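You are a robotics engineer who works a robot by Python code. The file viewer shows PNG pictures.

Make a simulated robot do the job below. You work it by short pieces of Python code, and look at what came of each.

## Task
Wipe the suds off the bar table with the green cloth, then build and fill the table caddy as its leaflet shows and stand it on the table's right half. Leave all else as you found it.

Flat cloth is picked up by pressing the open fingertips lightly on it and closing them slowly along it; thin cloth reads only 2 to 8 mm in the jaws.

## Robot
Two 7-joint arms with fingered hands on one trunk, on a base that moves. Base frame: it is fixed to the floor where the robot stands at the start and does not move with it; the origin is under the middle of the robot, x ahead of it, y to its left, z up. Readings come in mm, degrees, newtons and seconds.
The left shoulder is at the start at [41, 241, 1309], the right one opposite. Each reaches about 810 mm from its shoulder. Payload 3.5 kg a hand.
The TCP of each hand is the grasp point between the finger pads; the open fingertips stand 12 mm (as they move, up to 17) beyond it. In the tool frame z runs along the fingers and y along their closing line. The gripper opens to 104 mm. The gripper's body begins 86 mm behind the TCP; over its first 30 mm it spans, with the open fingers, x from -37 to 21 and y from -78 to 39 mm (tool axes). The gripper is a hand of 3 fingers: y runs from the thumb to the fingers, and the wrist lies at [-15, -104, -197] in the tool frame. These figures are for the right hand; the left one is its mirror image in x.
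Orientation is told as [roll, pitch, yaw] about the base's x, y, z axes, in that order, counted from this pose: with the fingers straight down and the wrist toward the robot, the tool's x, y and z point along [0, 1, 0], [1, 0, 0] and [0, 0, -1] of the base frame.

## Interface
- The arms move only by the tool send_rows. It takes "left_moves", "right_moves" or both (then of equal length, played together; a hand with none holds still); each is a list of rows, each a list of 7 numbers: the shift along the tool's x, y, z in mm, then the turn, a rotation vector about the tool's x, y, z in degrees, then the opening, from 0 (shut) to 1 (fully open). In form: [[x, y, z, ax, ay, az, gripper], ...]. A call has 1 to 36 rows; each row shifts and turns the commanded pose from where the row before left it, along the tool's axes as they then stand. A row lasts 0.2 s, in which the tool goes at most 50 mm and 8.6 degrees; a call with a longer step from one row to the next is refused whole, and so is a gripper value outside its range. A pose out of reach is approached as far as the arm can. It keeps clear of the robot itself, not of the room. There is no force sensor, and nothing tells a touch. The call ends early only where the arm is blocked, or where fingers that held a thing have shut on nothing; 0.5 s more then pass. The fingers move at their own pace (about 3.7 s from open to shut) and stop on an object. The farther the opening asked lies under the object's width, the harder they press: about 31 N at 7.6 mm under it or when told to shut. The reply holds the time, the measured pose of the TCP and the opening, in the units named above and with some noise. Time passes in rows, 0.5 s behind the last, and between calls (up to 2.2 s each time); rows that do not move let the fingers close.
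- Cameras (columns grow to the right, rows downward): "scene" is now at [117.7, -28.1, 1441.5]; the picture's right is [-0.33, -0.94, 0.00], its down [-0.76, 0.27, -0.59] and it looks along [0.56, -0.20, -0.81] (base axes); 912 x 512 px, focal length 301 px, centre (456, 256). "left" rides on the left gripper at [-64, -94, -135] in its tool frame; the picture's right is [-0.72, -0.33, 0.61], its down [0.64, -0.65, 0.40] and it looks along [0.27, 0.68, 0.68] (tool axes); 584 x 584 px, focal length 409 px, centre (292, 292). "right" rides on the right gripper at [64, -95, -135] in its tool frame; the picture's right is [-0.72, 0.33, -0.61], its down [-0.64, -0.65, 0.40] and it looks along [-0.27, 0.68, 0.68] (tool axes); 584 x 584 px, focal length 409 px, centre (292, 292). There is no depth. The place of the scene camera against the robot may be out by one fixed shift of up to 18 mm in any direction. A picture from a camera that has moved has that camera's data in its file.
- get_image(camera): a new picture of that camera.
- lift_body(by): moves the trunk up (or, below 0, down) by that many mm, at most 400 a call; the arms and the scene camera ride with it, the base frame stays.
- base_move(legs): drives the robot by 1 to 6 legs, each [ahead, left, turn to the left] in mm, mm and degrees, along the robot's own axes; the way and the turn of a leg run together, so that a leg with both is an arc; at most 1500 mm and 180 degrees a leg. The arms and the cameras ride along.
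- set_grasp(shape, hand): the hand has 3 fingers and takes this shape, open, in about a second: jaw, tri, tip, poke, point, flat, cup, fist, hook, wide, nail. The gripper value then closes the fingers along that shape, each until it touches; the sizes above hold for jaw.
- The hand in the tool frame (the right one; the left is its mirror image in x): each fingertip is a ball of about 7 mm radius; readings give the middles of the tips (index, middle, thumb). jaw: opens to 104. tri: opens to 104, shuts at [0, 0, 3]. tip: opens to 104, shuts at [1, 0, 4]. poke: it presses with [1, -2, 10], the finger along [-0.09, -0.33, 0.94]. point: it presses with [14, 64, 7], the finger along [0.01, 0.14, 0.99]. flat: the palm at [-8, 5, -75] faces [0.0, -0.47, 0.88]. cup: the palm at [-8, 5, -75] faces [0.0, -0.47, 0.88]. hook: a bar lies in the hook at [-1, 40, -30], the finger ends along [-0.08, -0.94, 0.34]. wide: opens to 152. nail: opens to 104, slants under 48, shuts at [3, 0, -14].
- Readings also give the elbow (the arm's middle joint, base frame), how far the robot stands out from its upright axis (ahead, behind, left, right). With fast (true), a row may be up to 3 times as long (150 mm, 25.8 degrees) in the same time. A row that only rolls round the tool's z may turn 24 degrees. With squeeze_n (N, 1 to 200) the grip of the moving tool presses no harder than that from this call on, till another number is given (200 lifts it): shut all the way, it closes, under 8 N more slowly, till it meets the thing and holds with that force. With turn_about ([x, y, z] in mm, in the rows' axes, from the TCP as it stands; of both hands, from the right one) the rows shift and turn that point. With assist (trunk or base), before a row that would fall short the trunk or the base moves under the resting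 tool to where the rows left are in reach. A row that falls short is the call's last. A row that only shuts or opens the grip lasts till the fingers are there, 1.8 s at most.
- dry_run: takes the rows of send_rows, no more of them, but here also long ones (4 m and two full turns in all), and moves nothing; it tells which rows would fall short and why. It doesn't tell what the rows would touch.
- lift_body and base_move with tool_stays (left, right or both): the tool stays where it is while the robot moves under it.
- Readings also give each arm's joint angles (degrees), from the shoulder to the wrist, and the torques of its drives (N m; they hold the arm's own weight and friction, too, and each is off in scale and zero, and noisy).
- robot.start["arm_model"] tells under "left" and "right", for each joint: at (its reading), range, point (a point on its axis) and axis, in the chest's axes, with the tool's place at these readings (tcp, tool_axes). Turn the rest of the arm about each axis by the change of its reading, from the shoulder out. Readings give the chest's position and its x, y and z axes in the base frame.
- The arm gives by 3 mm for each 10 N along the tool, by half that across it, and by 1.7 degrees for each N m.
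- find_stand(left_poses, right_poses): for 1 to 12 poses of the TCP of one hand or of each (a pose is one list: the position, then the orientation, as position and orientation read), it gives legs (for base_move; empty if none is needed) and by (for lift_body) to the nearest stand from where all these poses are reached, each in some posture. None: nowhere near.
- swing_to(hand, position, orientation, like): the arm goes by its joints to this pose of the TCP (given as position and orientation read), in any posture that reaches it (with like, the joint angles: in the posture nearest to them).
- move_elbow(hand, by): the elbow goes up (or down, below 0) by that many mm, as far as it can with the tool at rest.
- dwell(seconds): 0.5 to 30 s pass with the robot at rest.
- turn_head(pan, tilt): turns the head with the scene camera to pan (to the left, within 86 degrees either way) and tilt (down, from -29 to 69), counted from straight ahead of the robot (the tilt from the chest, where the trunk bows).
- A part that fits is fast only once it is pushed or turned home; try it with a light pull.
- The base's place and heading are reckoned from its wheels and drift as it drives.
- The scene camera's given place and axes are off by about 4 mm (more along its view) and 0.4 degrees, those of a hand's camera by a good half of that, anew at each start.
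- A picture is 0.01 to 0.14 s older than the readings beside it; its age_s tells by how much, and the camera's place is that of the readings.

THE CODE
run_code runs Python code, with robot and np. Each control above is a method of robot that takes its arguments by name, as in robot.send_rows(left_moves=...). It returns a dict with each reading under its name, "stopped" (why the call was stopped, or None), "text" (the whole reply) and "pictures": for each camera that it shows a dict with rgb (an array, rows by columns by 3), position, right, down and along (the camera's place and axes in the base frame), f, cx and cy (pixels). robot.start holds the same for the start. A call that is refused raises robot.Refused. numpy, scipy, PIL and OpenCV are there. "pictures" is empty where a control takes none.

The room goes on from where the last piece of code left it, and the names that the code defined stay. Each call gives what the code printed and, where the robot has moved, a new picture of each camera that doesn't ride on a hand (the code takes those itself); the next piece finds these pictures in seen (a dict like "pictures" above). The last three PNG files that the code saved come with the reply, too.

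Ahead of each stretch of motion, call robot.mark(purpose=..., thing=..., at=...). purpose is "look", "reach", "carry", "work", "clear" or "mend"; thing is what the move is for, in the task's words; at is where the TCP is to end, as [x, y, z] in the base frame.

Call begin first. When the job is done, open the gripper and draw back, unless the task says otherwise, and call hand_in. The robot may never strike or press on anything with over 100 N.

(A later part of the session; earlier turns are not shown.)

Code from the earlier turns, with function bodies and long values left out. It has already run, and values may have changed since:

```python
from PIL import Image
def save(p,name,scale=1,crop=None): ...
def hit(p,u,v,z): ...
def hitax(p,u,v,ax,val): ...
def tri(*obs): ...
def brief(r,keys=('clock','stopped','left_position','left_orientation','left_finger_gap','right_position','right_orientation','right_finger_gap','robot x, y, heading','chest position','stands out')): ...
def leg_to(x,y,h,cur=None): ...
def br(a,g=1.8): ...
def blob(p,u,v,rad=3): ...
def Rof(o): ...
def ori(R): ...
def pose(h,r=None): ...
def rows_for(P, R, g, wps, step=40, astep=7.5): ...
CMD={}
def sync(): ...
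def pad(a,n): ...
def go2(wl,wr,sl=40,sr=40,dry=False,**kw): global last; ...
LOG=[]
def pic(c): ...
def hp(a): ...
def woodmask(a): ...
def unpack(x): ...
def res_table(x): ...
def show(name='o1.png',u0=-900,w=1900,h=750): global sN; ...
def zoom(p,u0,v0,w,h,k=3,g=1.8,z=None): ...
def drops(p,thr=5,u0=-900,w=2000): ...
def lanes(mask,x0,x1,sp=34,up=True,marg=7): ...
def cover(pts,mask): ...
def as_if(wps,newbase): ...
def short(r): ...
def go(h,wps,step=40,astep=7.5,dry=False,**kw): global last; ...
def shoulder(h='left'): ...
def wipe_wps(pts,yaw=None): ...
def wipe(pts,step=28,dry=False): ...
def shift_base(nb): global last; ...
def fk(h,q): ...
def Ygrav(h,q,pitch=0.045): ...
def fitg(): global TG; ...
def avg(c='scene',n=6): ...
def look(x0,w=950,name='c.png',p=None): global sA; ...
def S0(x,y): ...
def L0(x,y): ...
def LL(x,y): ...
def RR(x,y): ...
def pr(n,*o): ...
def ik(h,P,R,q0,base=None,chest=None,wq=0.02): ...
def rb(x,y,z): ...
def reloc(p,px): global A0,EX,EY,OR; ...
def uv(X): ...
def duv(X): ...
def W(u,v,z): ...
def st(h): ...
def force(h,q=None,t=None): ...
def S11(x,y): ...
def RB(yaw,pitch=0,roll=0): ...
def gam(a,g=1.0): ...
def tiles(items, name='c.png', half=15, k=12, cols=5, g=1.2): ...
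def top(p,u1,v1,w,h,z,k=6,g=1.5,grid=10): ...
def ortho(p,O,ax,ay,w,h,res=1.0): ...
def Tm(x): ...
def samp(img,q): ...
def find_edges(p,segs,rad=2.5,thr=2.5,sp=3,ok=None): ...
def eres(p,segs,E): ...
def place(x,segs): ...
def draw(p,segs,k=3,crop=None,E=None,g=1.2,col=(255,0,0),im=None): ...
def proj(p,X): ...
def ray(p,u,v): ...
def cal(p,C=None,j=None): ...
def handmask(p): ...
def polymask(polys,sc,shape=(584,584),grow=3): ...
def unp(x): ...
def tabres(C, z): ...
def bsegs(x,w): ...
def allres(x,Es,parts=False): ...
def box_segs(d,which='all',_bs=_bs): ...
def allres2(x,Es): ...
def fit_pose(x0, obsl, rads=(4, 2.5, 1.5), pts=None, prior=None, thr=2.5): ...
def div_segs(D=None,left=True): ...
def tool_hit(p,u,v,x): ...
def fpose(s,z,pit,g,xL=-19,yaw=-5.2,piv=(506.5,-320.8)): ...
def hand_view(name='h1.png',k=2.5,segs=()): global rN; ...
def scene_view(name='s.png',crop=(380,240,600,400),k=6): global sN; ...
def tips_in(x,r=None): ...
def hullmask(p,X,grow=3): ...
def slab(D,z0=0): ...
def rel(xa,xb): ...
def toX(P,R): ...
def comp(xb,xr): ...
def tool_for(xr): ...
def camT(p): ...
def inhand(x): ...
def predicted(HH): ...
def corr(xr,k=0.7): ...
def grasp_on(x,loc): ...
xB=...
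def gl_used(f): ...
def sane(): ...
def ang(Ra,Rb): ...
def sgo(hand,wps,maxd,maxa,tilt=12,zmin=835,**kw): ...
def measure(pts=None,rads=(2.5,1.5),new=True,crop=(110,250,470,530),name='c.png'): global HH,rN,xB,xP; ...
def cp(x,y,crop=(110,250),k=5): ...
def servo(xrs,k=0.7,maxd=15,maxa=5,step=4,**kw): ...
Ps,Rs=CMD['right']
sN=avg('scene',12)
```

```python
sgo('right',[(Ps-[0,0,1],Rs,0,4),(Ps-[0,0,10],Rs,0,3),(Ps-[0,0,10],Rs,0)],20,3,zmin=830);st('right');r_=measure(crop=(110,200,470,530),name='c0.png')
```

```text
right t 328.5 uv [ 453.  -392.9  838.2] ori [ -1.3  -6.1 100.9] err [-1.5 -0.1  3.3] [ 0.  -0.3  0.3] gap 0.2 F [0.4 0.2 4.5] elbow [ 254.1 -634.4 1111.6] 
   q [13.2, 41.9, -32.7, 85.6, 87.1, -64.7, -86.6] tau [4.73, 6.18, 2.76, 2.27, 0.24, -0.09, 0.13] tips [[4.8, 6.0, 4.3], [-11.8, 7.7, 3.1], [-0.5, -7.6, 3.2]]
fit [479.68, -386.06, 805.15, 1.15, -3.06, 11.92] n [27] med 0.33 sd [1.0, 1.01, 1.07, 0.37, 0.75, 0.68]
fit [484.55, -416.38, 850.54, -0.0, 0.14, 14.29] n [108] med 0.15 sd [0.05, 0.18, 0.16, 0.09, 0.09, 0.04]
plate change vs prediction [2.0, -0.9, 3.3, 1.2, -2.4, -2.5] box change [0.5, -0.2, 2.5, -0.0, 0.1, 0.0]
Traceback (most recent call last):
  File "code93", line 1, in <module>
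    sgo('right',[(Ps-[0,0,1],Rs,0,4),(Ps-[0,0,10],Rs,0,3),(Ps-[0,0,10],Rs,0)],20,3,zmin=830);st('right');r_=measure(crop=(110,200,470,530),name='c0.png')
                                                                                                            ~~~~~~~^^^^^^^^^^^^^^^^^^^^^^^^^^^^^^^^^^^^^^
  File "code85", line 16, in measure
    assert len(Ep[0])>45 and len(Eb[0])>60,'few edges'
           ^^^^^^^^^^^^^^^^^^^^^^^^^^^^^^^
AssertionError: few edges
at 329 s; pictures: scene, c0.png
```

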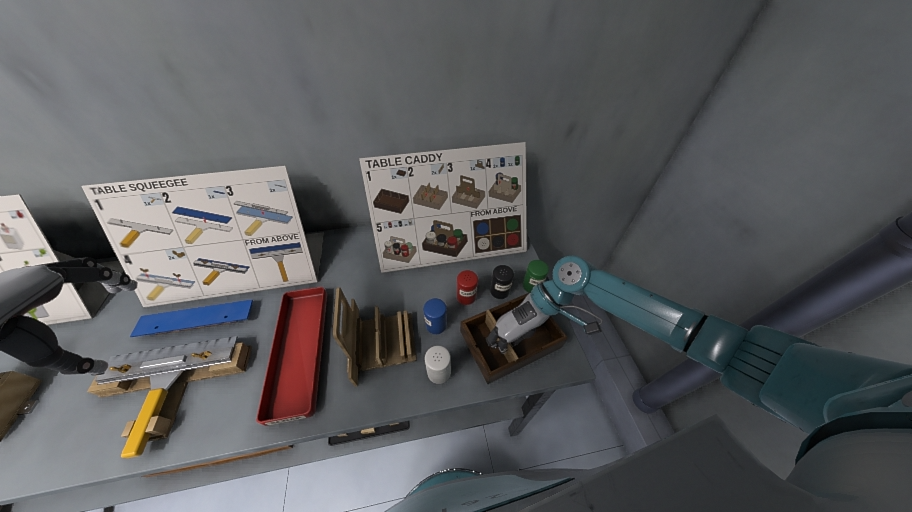

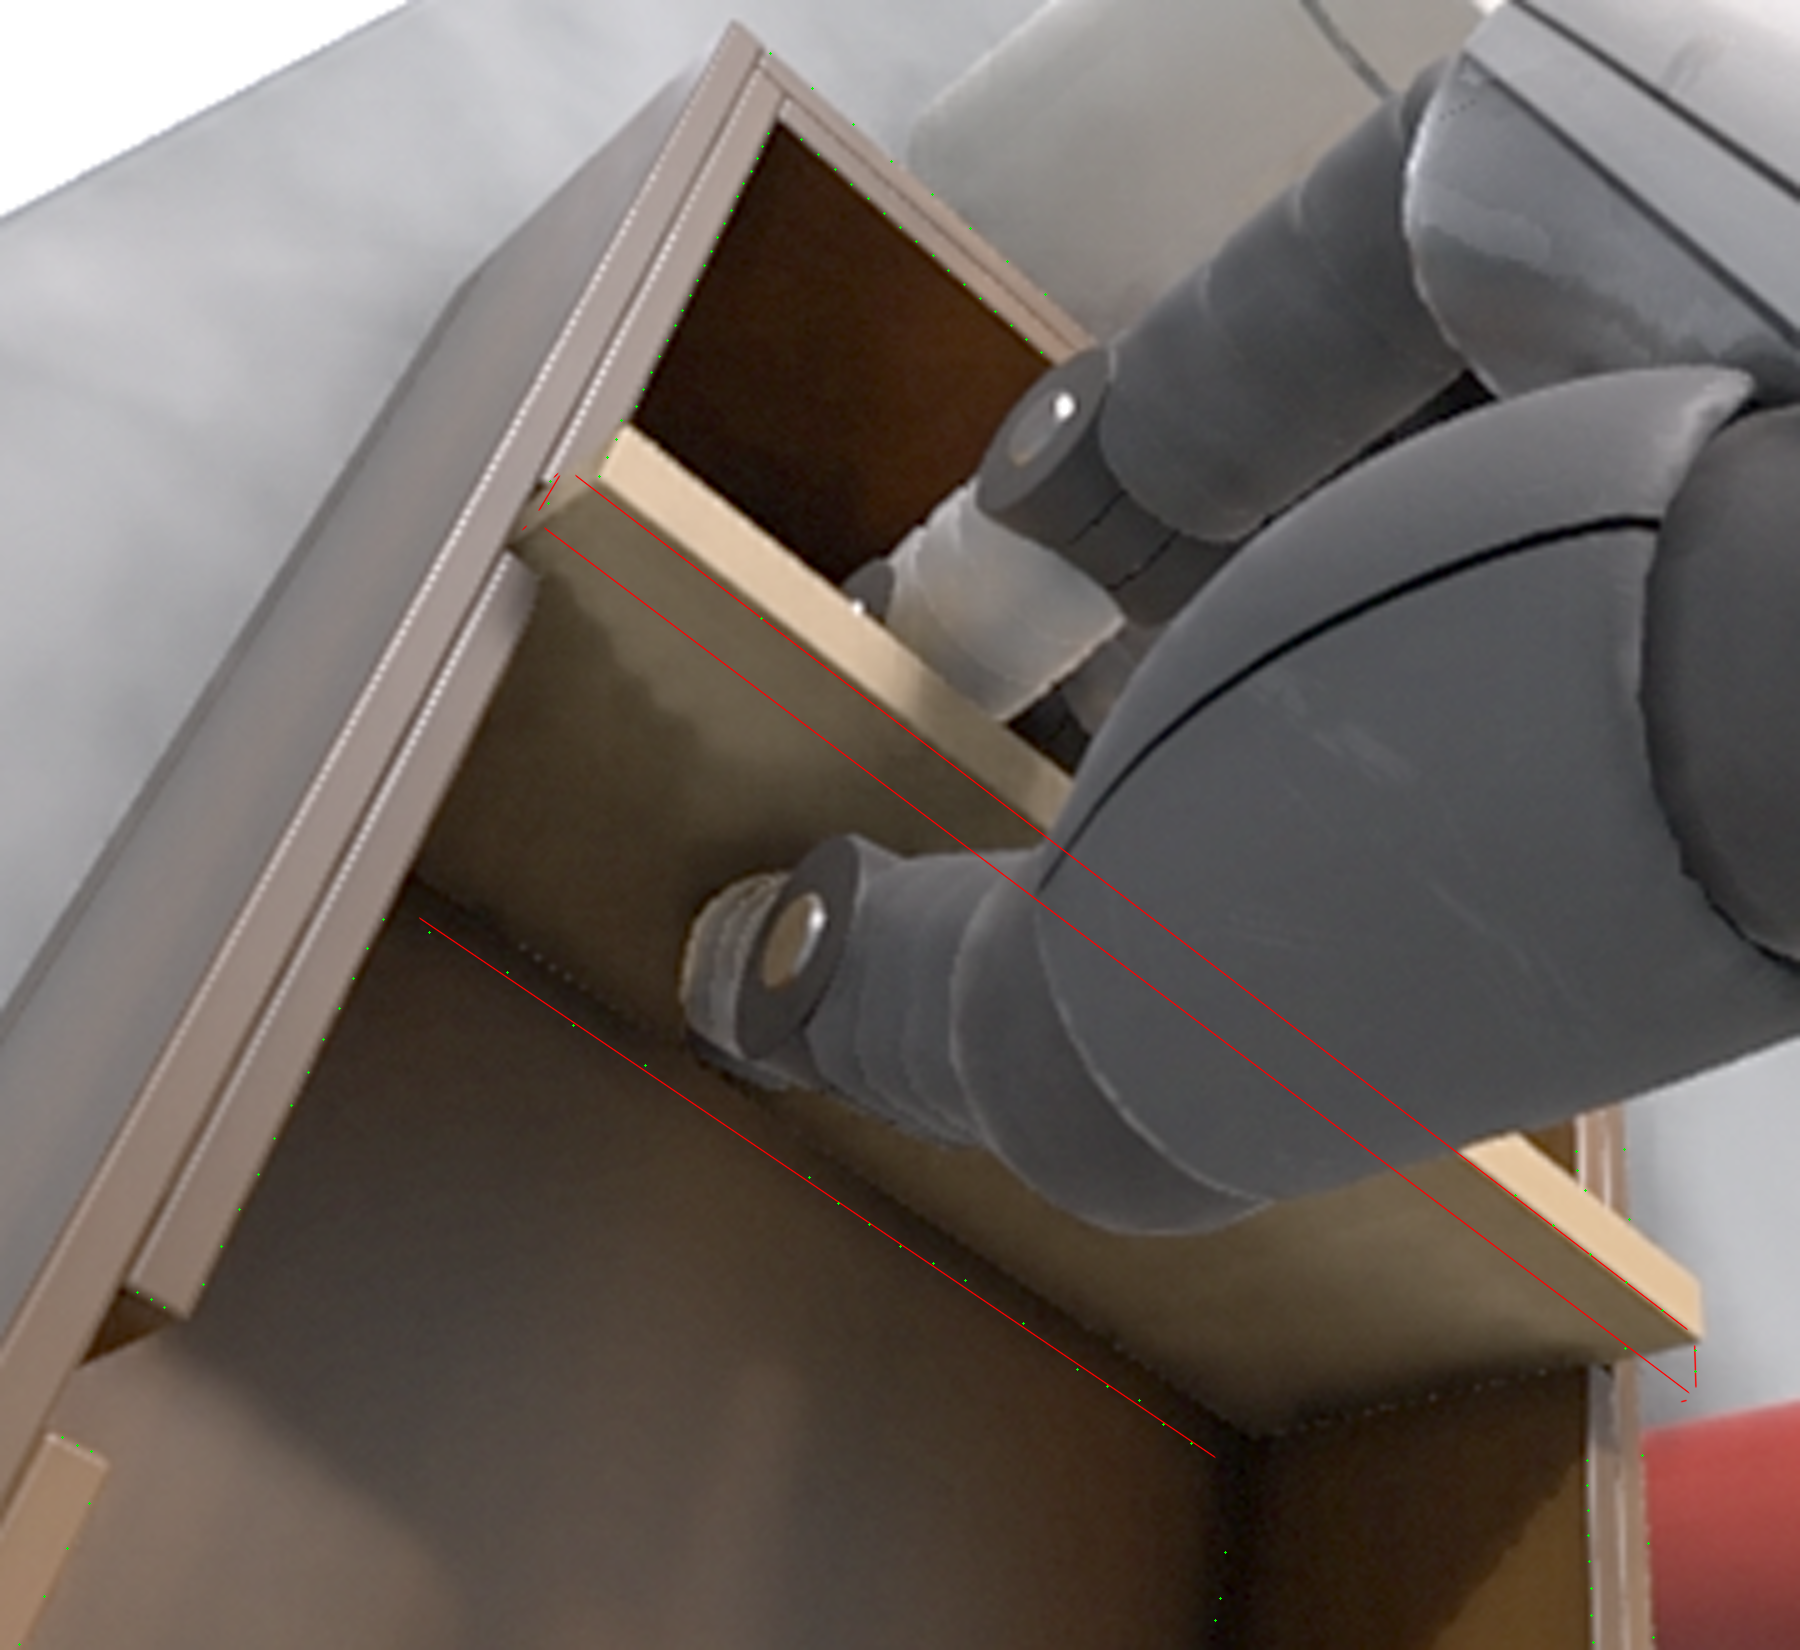

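```python
Ps2=CMD['right'][0].copy()
sgo('right',[(Ps2,Rs,0),(Ps2,Rs,0),(Ps2-[0,0,7],Rs,0,2.5)],20,3,zmin=826,squeeze_n=31);st('right')
rN=avg('right',3);HH=inhand(comp(xB,[0,30.8,-40,0,0,0]))
Image.fromarray(draw(cal(rN),place(predicted(HH),div_segs()),5,(110,180,480,530))).save('c.png')
```

```text
right t 329.9 uv [ 453.8 -393.6  836.7] ori [ -1.3  -6.2 100.8] err [-0.7 -0.7  8.8] [ 0.1 -0.3  0.2] gap 0.2 F [-3.6 -3.2 22.1] elbow [ 252.2 -629.1 1113.7] 
   q [13.4, 41.5, -32.7, 84.7, 87.4, -64.8, -87.3] tau [1.52, 4.81, 0.23, -0.4, -1.55, 0.93, -0.27] tips [[6.0, 6.5, 4.7], [-10.3, 8.0, 3.5], [0.0, -6.6, 3.3]]
at 330 s; pictures: scene, c.png
```

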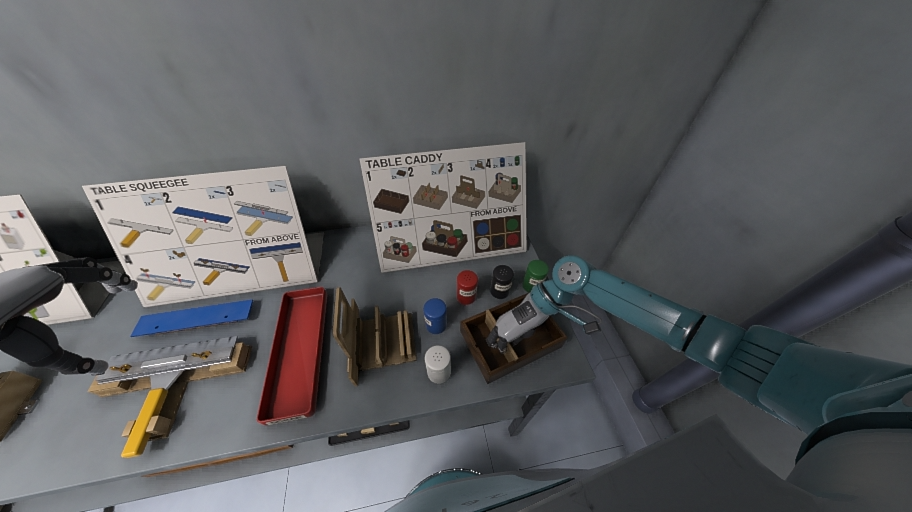

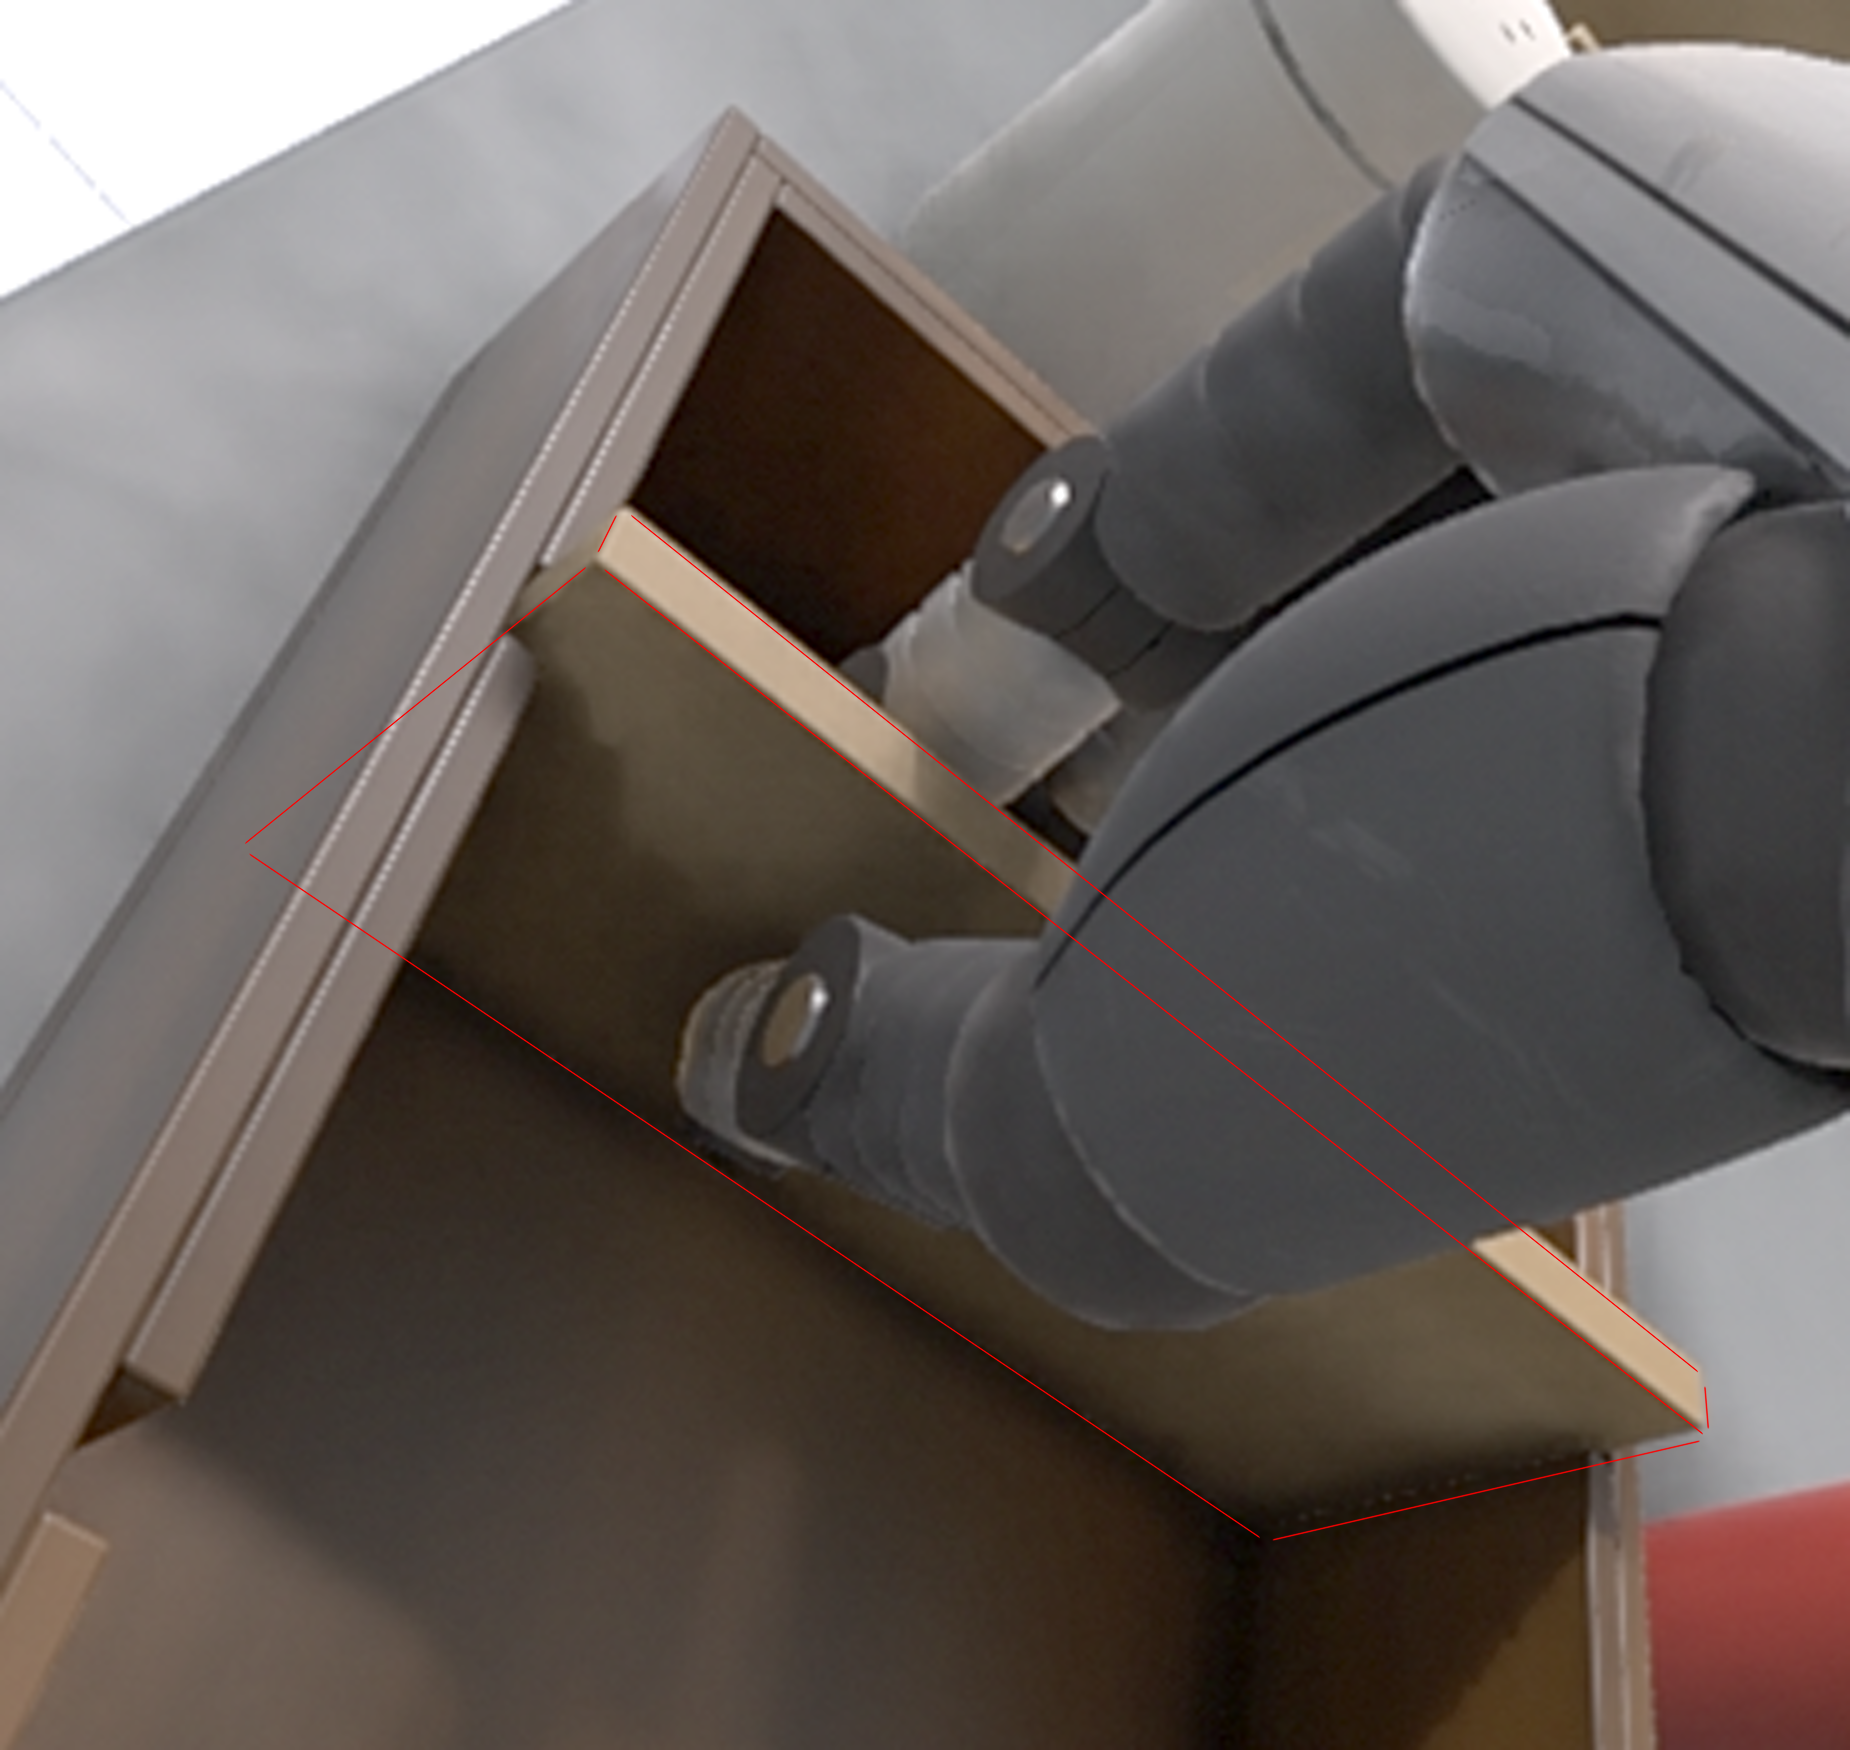

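```python
r_=measure(crop=(110,180,480,530),new=False,rads=(3,2,1.2),name='c0.png')
sgo('right',[(Ps2+[0,0,7.5],Rs,0,4)],20,3,zmin=826,squeeze_n=12);st('right');r_=measure(crop=(110,180,480,530),rads=(3,2,1.2))
```

```text
fit [476.19, -386.02, 807.97, -0.37, 0.31, 14.65] n [50] med 0.13 sd [0.39, 0.43, 0.47, 0.2, 0.29, 0.28]
fit [483.9, -416.51, 848.95, 0.06, 0.12, 14.25] n [114] med 0.17 sd [0.05, 0.17, 0.15, 0.08, 0.08, 0.04]
plate change vs prediction [-0.2, 0.3, -0.1, -0.4, 0.3, 0.4] box change [-0.1, -0.3, 0.9, 0.1, 0.1, -0.0]
rel [0.12, 31.41, -41.01, -0.42, 0.18, 0.4]
   tips in plate frame [[-29.1, 5.5, 24.5], [-12.8, 5.8, 26.3], [-24.0, -8.0, 24.6]]
right t 331.2 uv [ 453.5 -393.   842.4] ori [ -1.1  -5.9 100.7] err [-1.  -0.1 -0. ] [-0.2 -0.1  0.1] gap 0.2 F [-0.  -0.1  0.6] elbow [ 252.  -634.5 1116.7] 
   q [13.1, 42.4, -32.6, 86.8, 87.0, -65.1, -85.5] tau [5.94, 6.1, 3.87, 3.06, 0.76, 0.05, 0.11] tips [[6.0, 6.5, 4.7], [-11.2, 7.6, 3.3], [-1.1, -6.9, 2.5]]
fit [473.62, -387.71, 816.19, 0.8, 0.63, 15.02] n [57] med 0.13 sd [0.31, 0.35, 0.39, 0.18, 0.25, 0.22]
fit [483.67, -416.34, 849.94, 0.17, -0.04, 14.21] n [110] med 0.24 sd [0.05, 0.13, 0.15, 0.09, 0.07, 0.04]
plate change vs prediction [-1.0, -1.3, 1.1, 1.4, 0.1, 0.2] box change [-0.2, 0.2, 1.0, 0.1, -0.2, -0.0]
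rel [-2.73, 30.11, -33.84, 0.63, 0.67, 0.8]
   tips in plate frame [[-26.4, 7.8, 21.7], [-9.2, 7.5, 23.7], [-20.4, -6.2, 22.9]]
at 331 s; pictures: scene, c0.png, c.png
```

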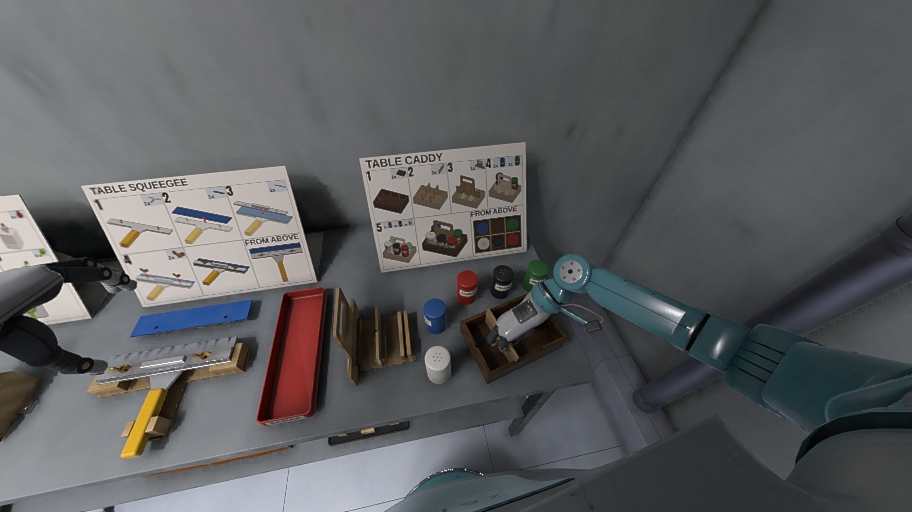

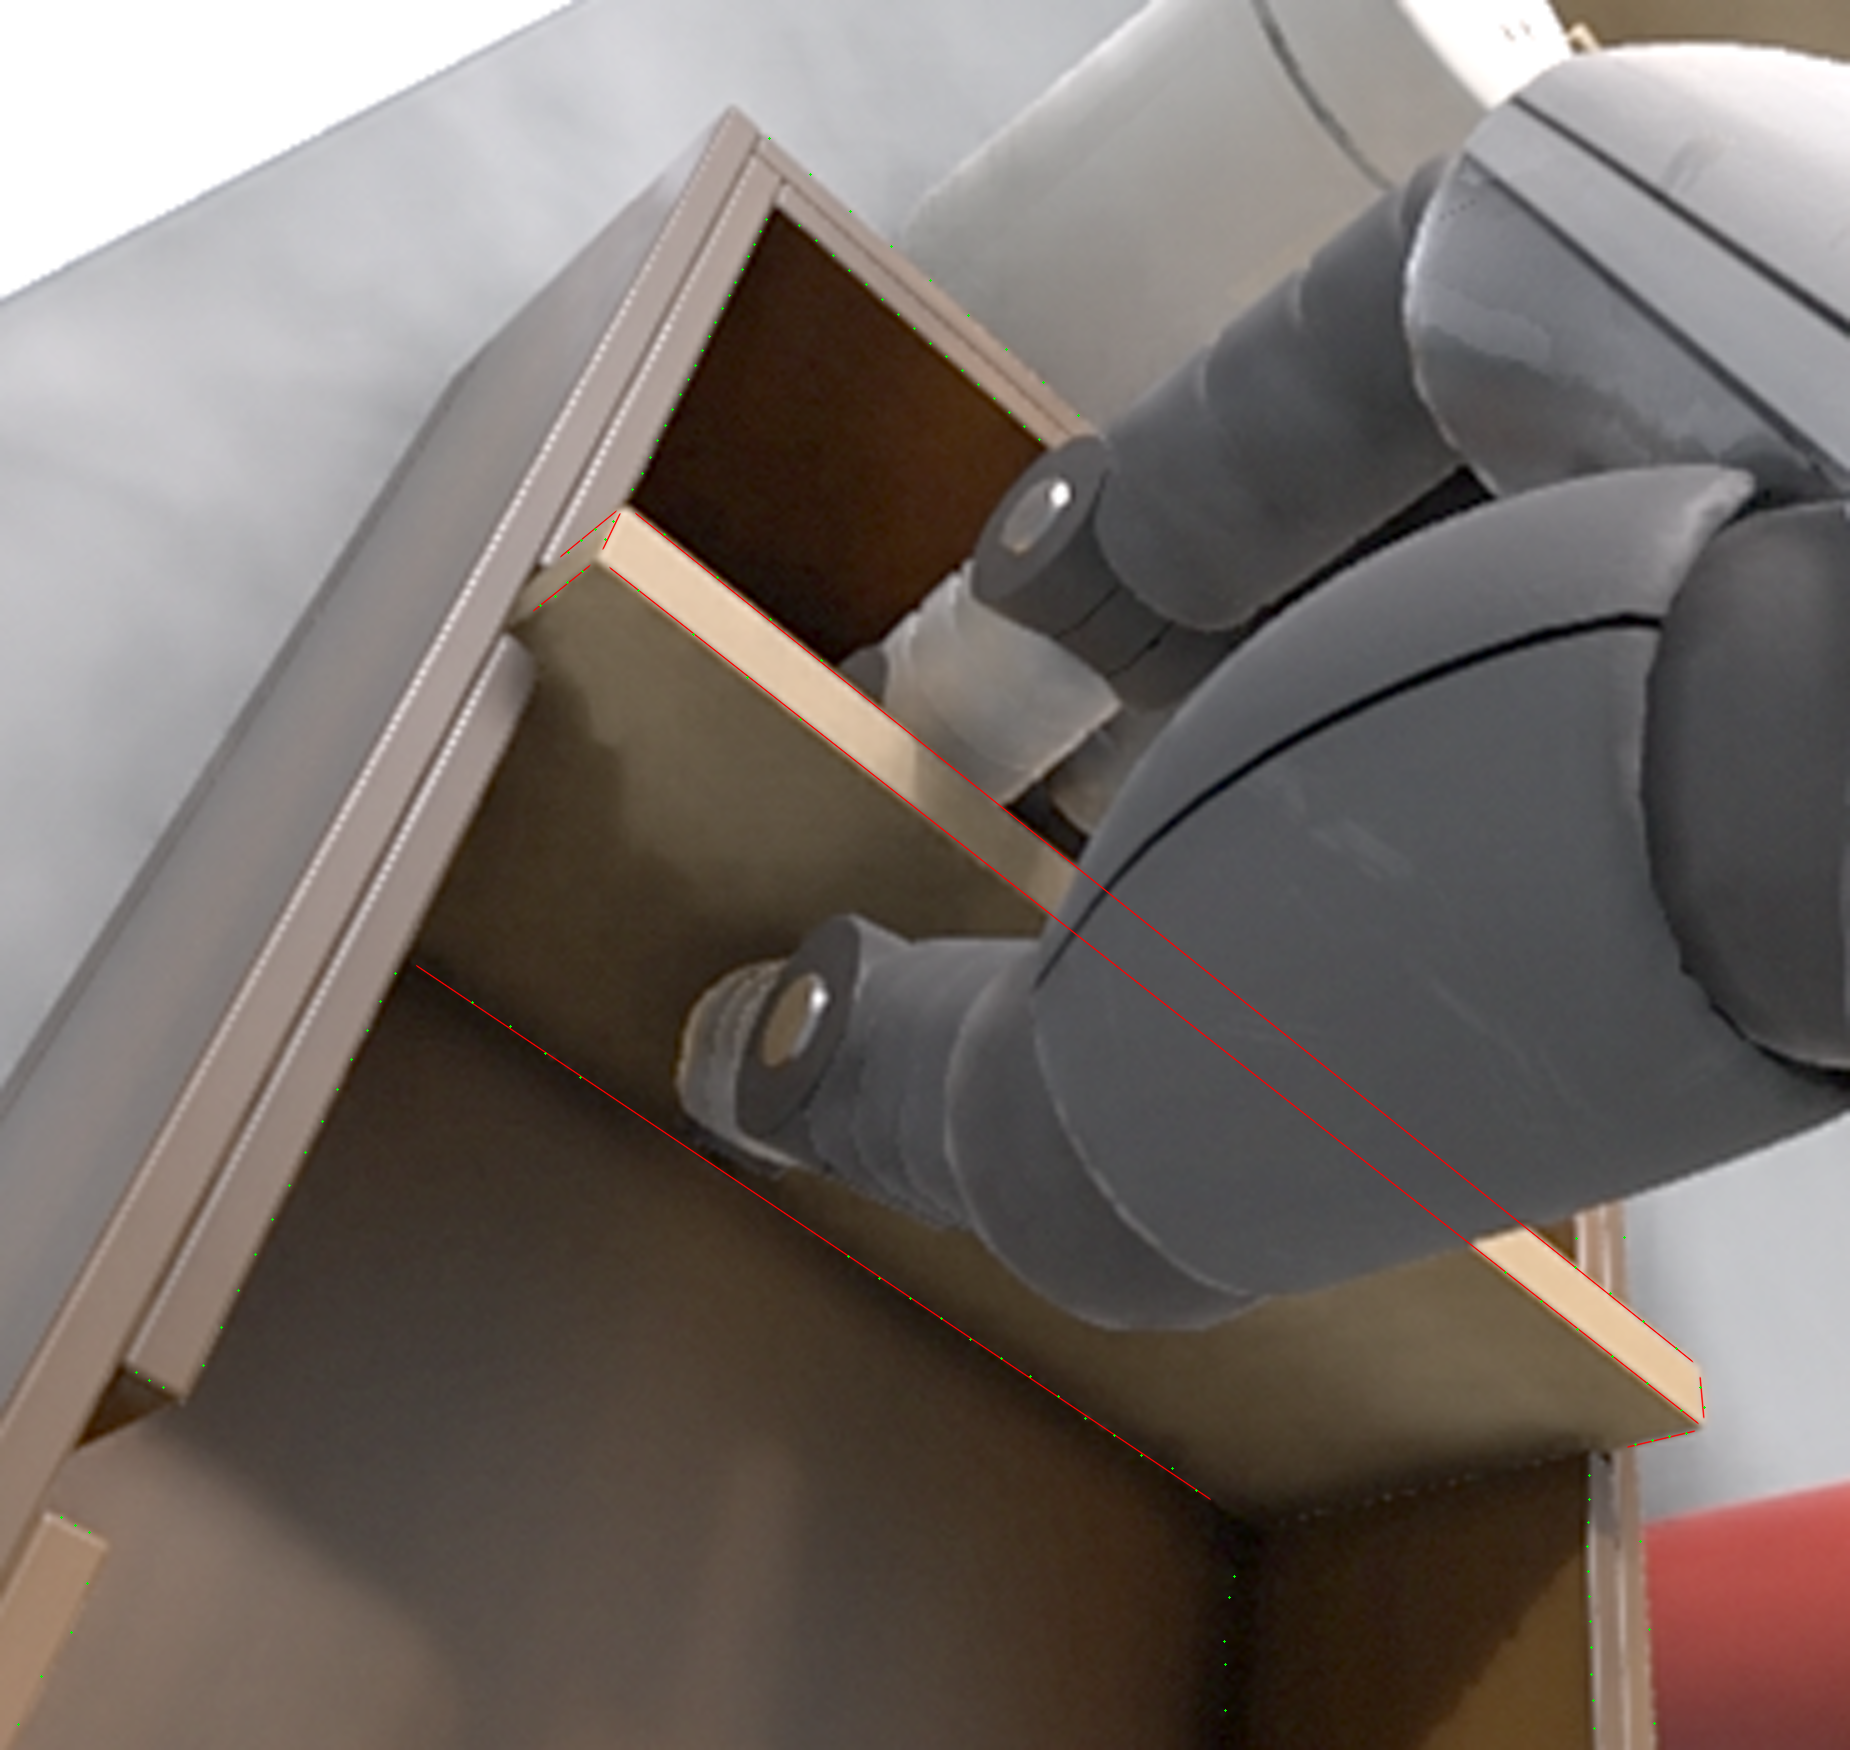

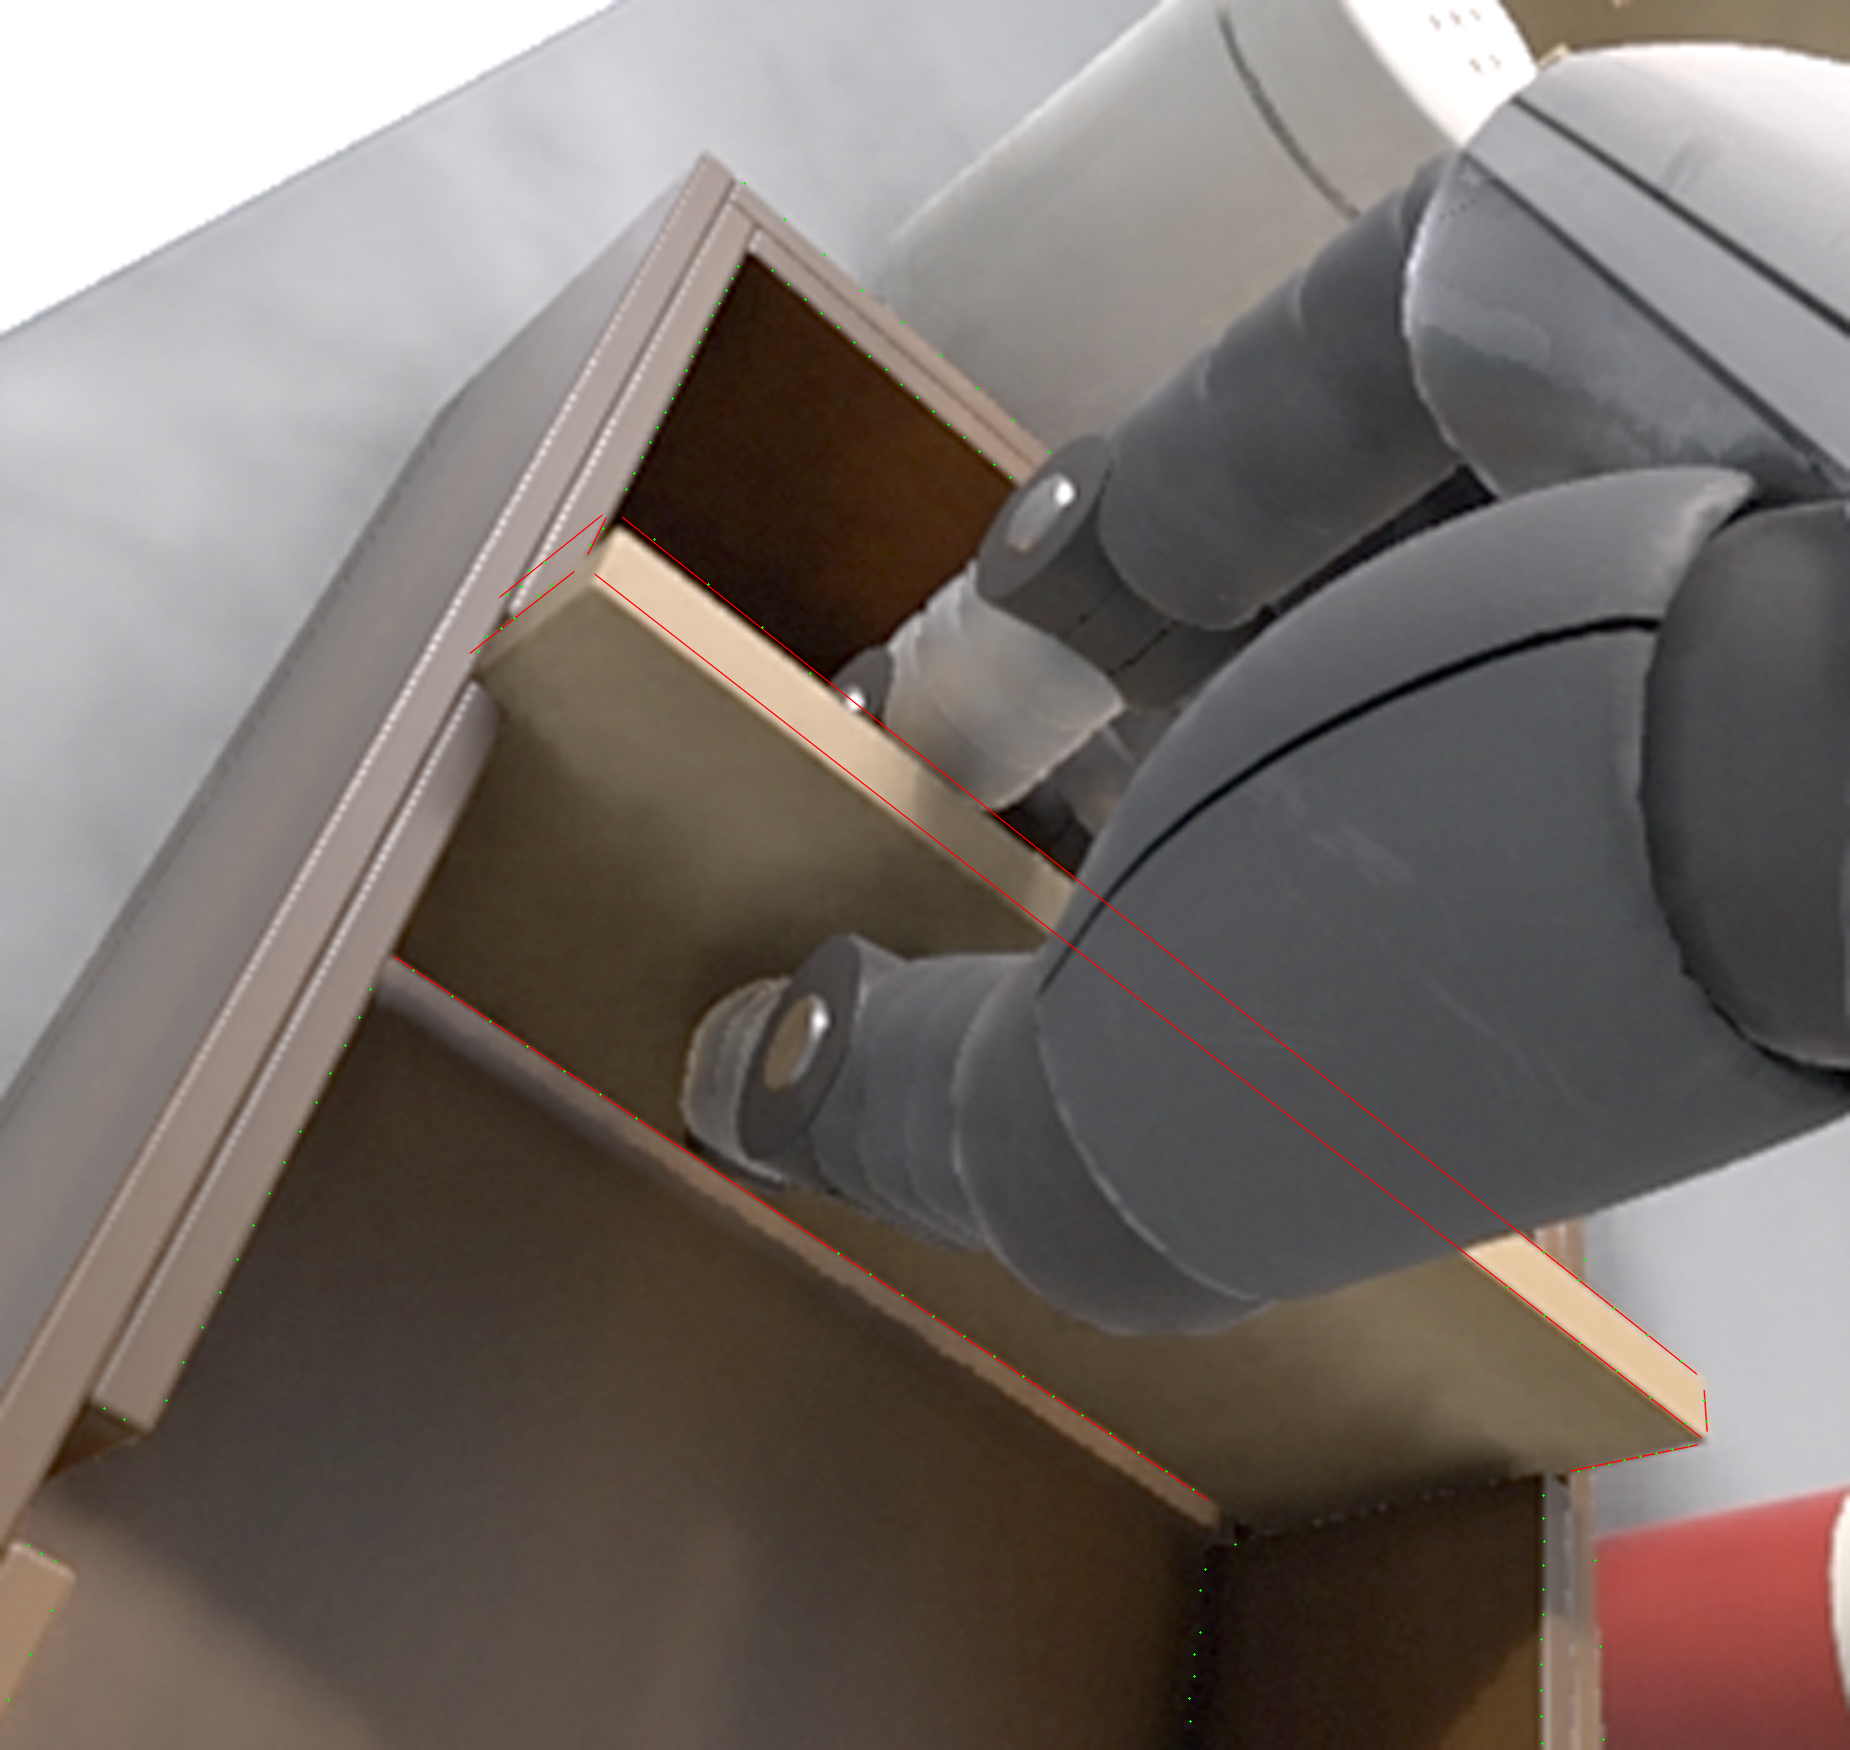

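```python
def Rnat(yaw): return RB(yaw+86.4,-6,-0.8)   # tool orientation in which a pinched plate of this yaw stands upright
robot.mark(purpose='work',thing='cross divider',at=Ps2.tolist())
Ph=W(509,-120,888)
wp1=[(Ps2+[0,0,0.5],Rs,0,4),(Ps2+[0,0,0.5],Rs,0.2)]
sgo('right',wp1,20,3,zmin=826)
robot.mark(purpose='reach',thing='second cross divider',at=W(509,-120,845).tolist())
wp2=[(Ps2+[0,0,45],Rs,0.2,18),(W(462,-360,915),Rnat(11),0.2,30),(W(500,-170,918),Rnat(1),0.2,40),(W(508,-128,905),Rnat(0),0.2,25),(Ph,Rnat(0),0.2,12)]
print(go('right',wp2,dry=True))
sgo('right',wp2,320,20);st('right')
xD2=np.array([532,-120,806.8,0,0,0.])
hand_view('h1.png',2.5,place(xD2,div_segs()));scene_view('s.png',(320,240,600,400),6)
```

```text
every row is in reach n=14
right t 336.3 uv [ 506.6 -119.9  886.6] ori [-1.  -5.9 86.7] err [-2.4  0.1 -1.4] [-0.1 -0.2  0.3] gap 19.7 F [-0.6 -2.   2.7] elbow [ 327.1 -454.8 1091.6] 
   q [33.1, 8.9, -47.1, 75.3, 55.1, -57.2, -44.0] tau [9.68, -2.61, 2.85, 4.08, 0.5, 0.59, 0.08] tips [[5.9, 17.7, 3.6], [-11.2, 18.2, 3.9], [-0.1, -19.3, 3.2]]
at 336 s; pictures: scene, h1.png, s.png
```

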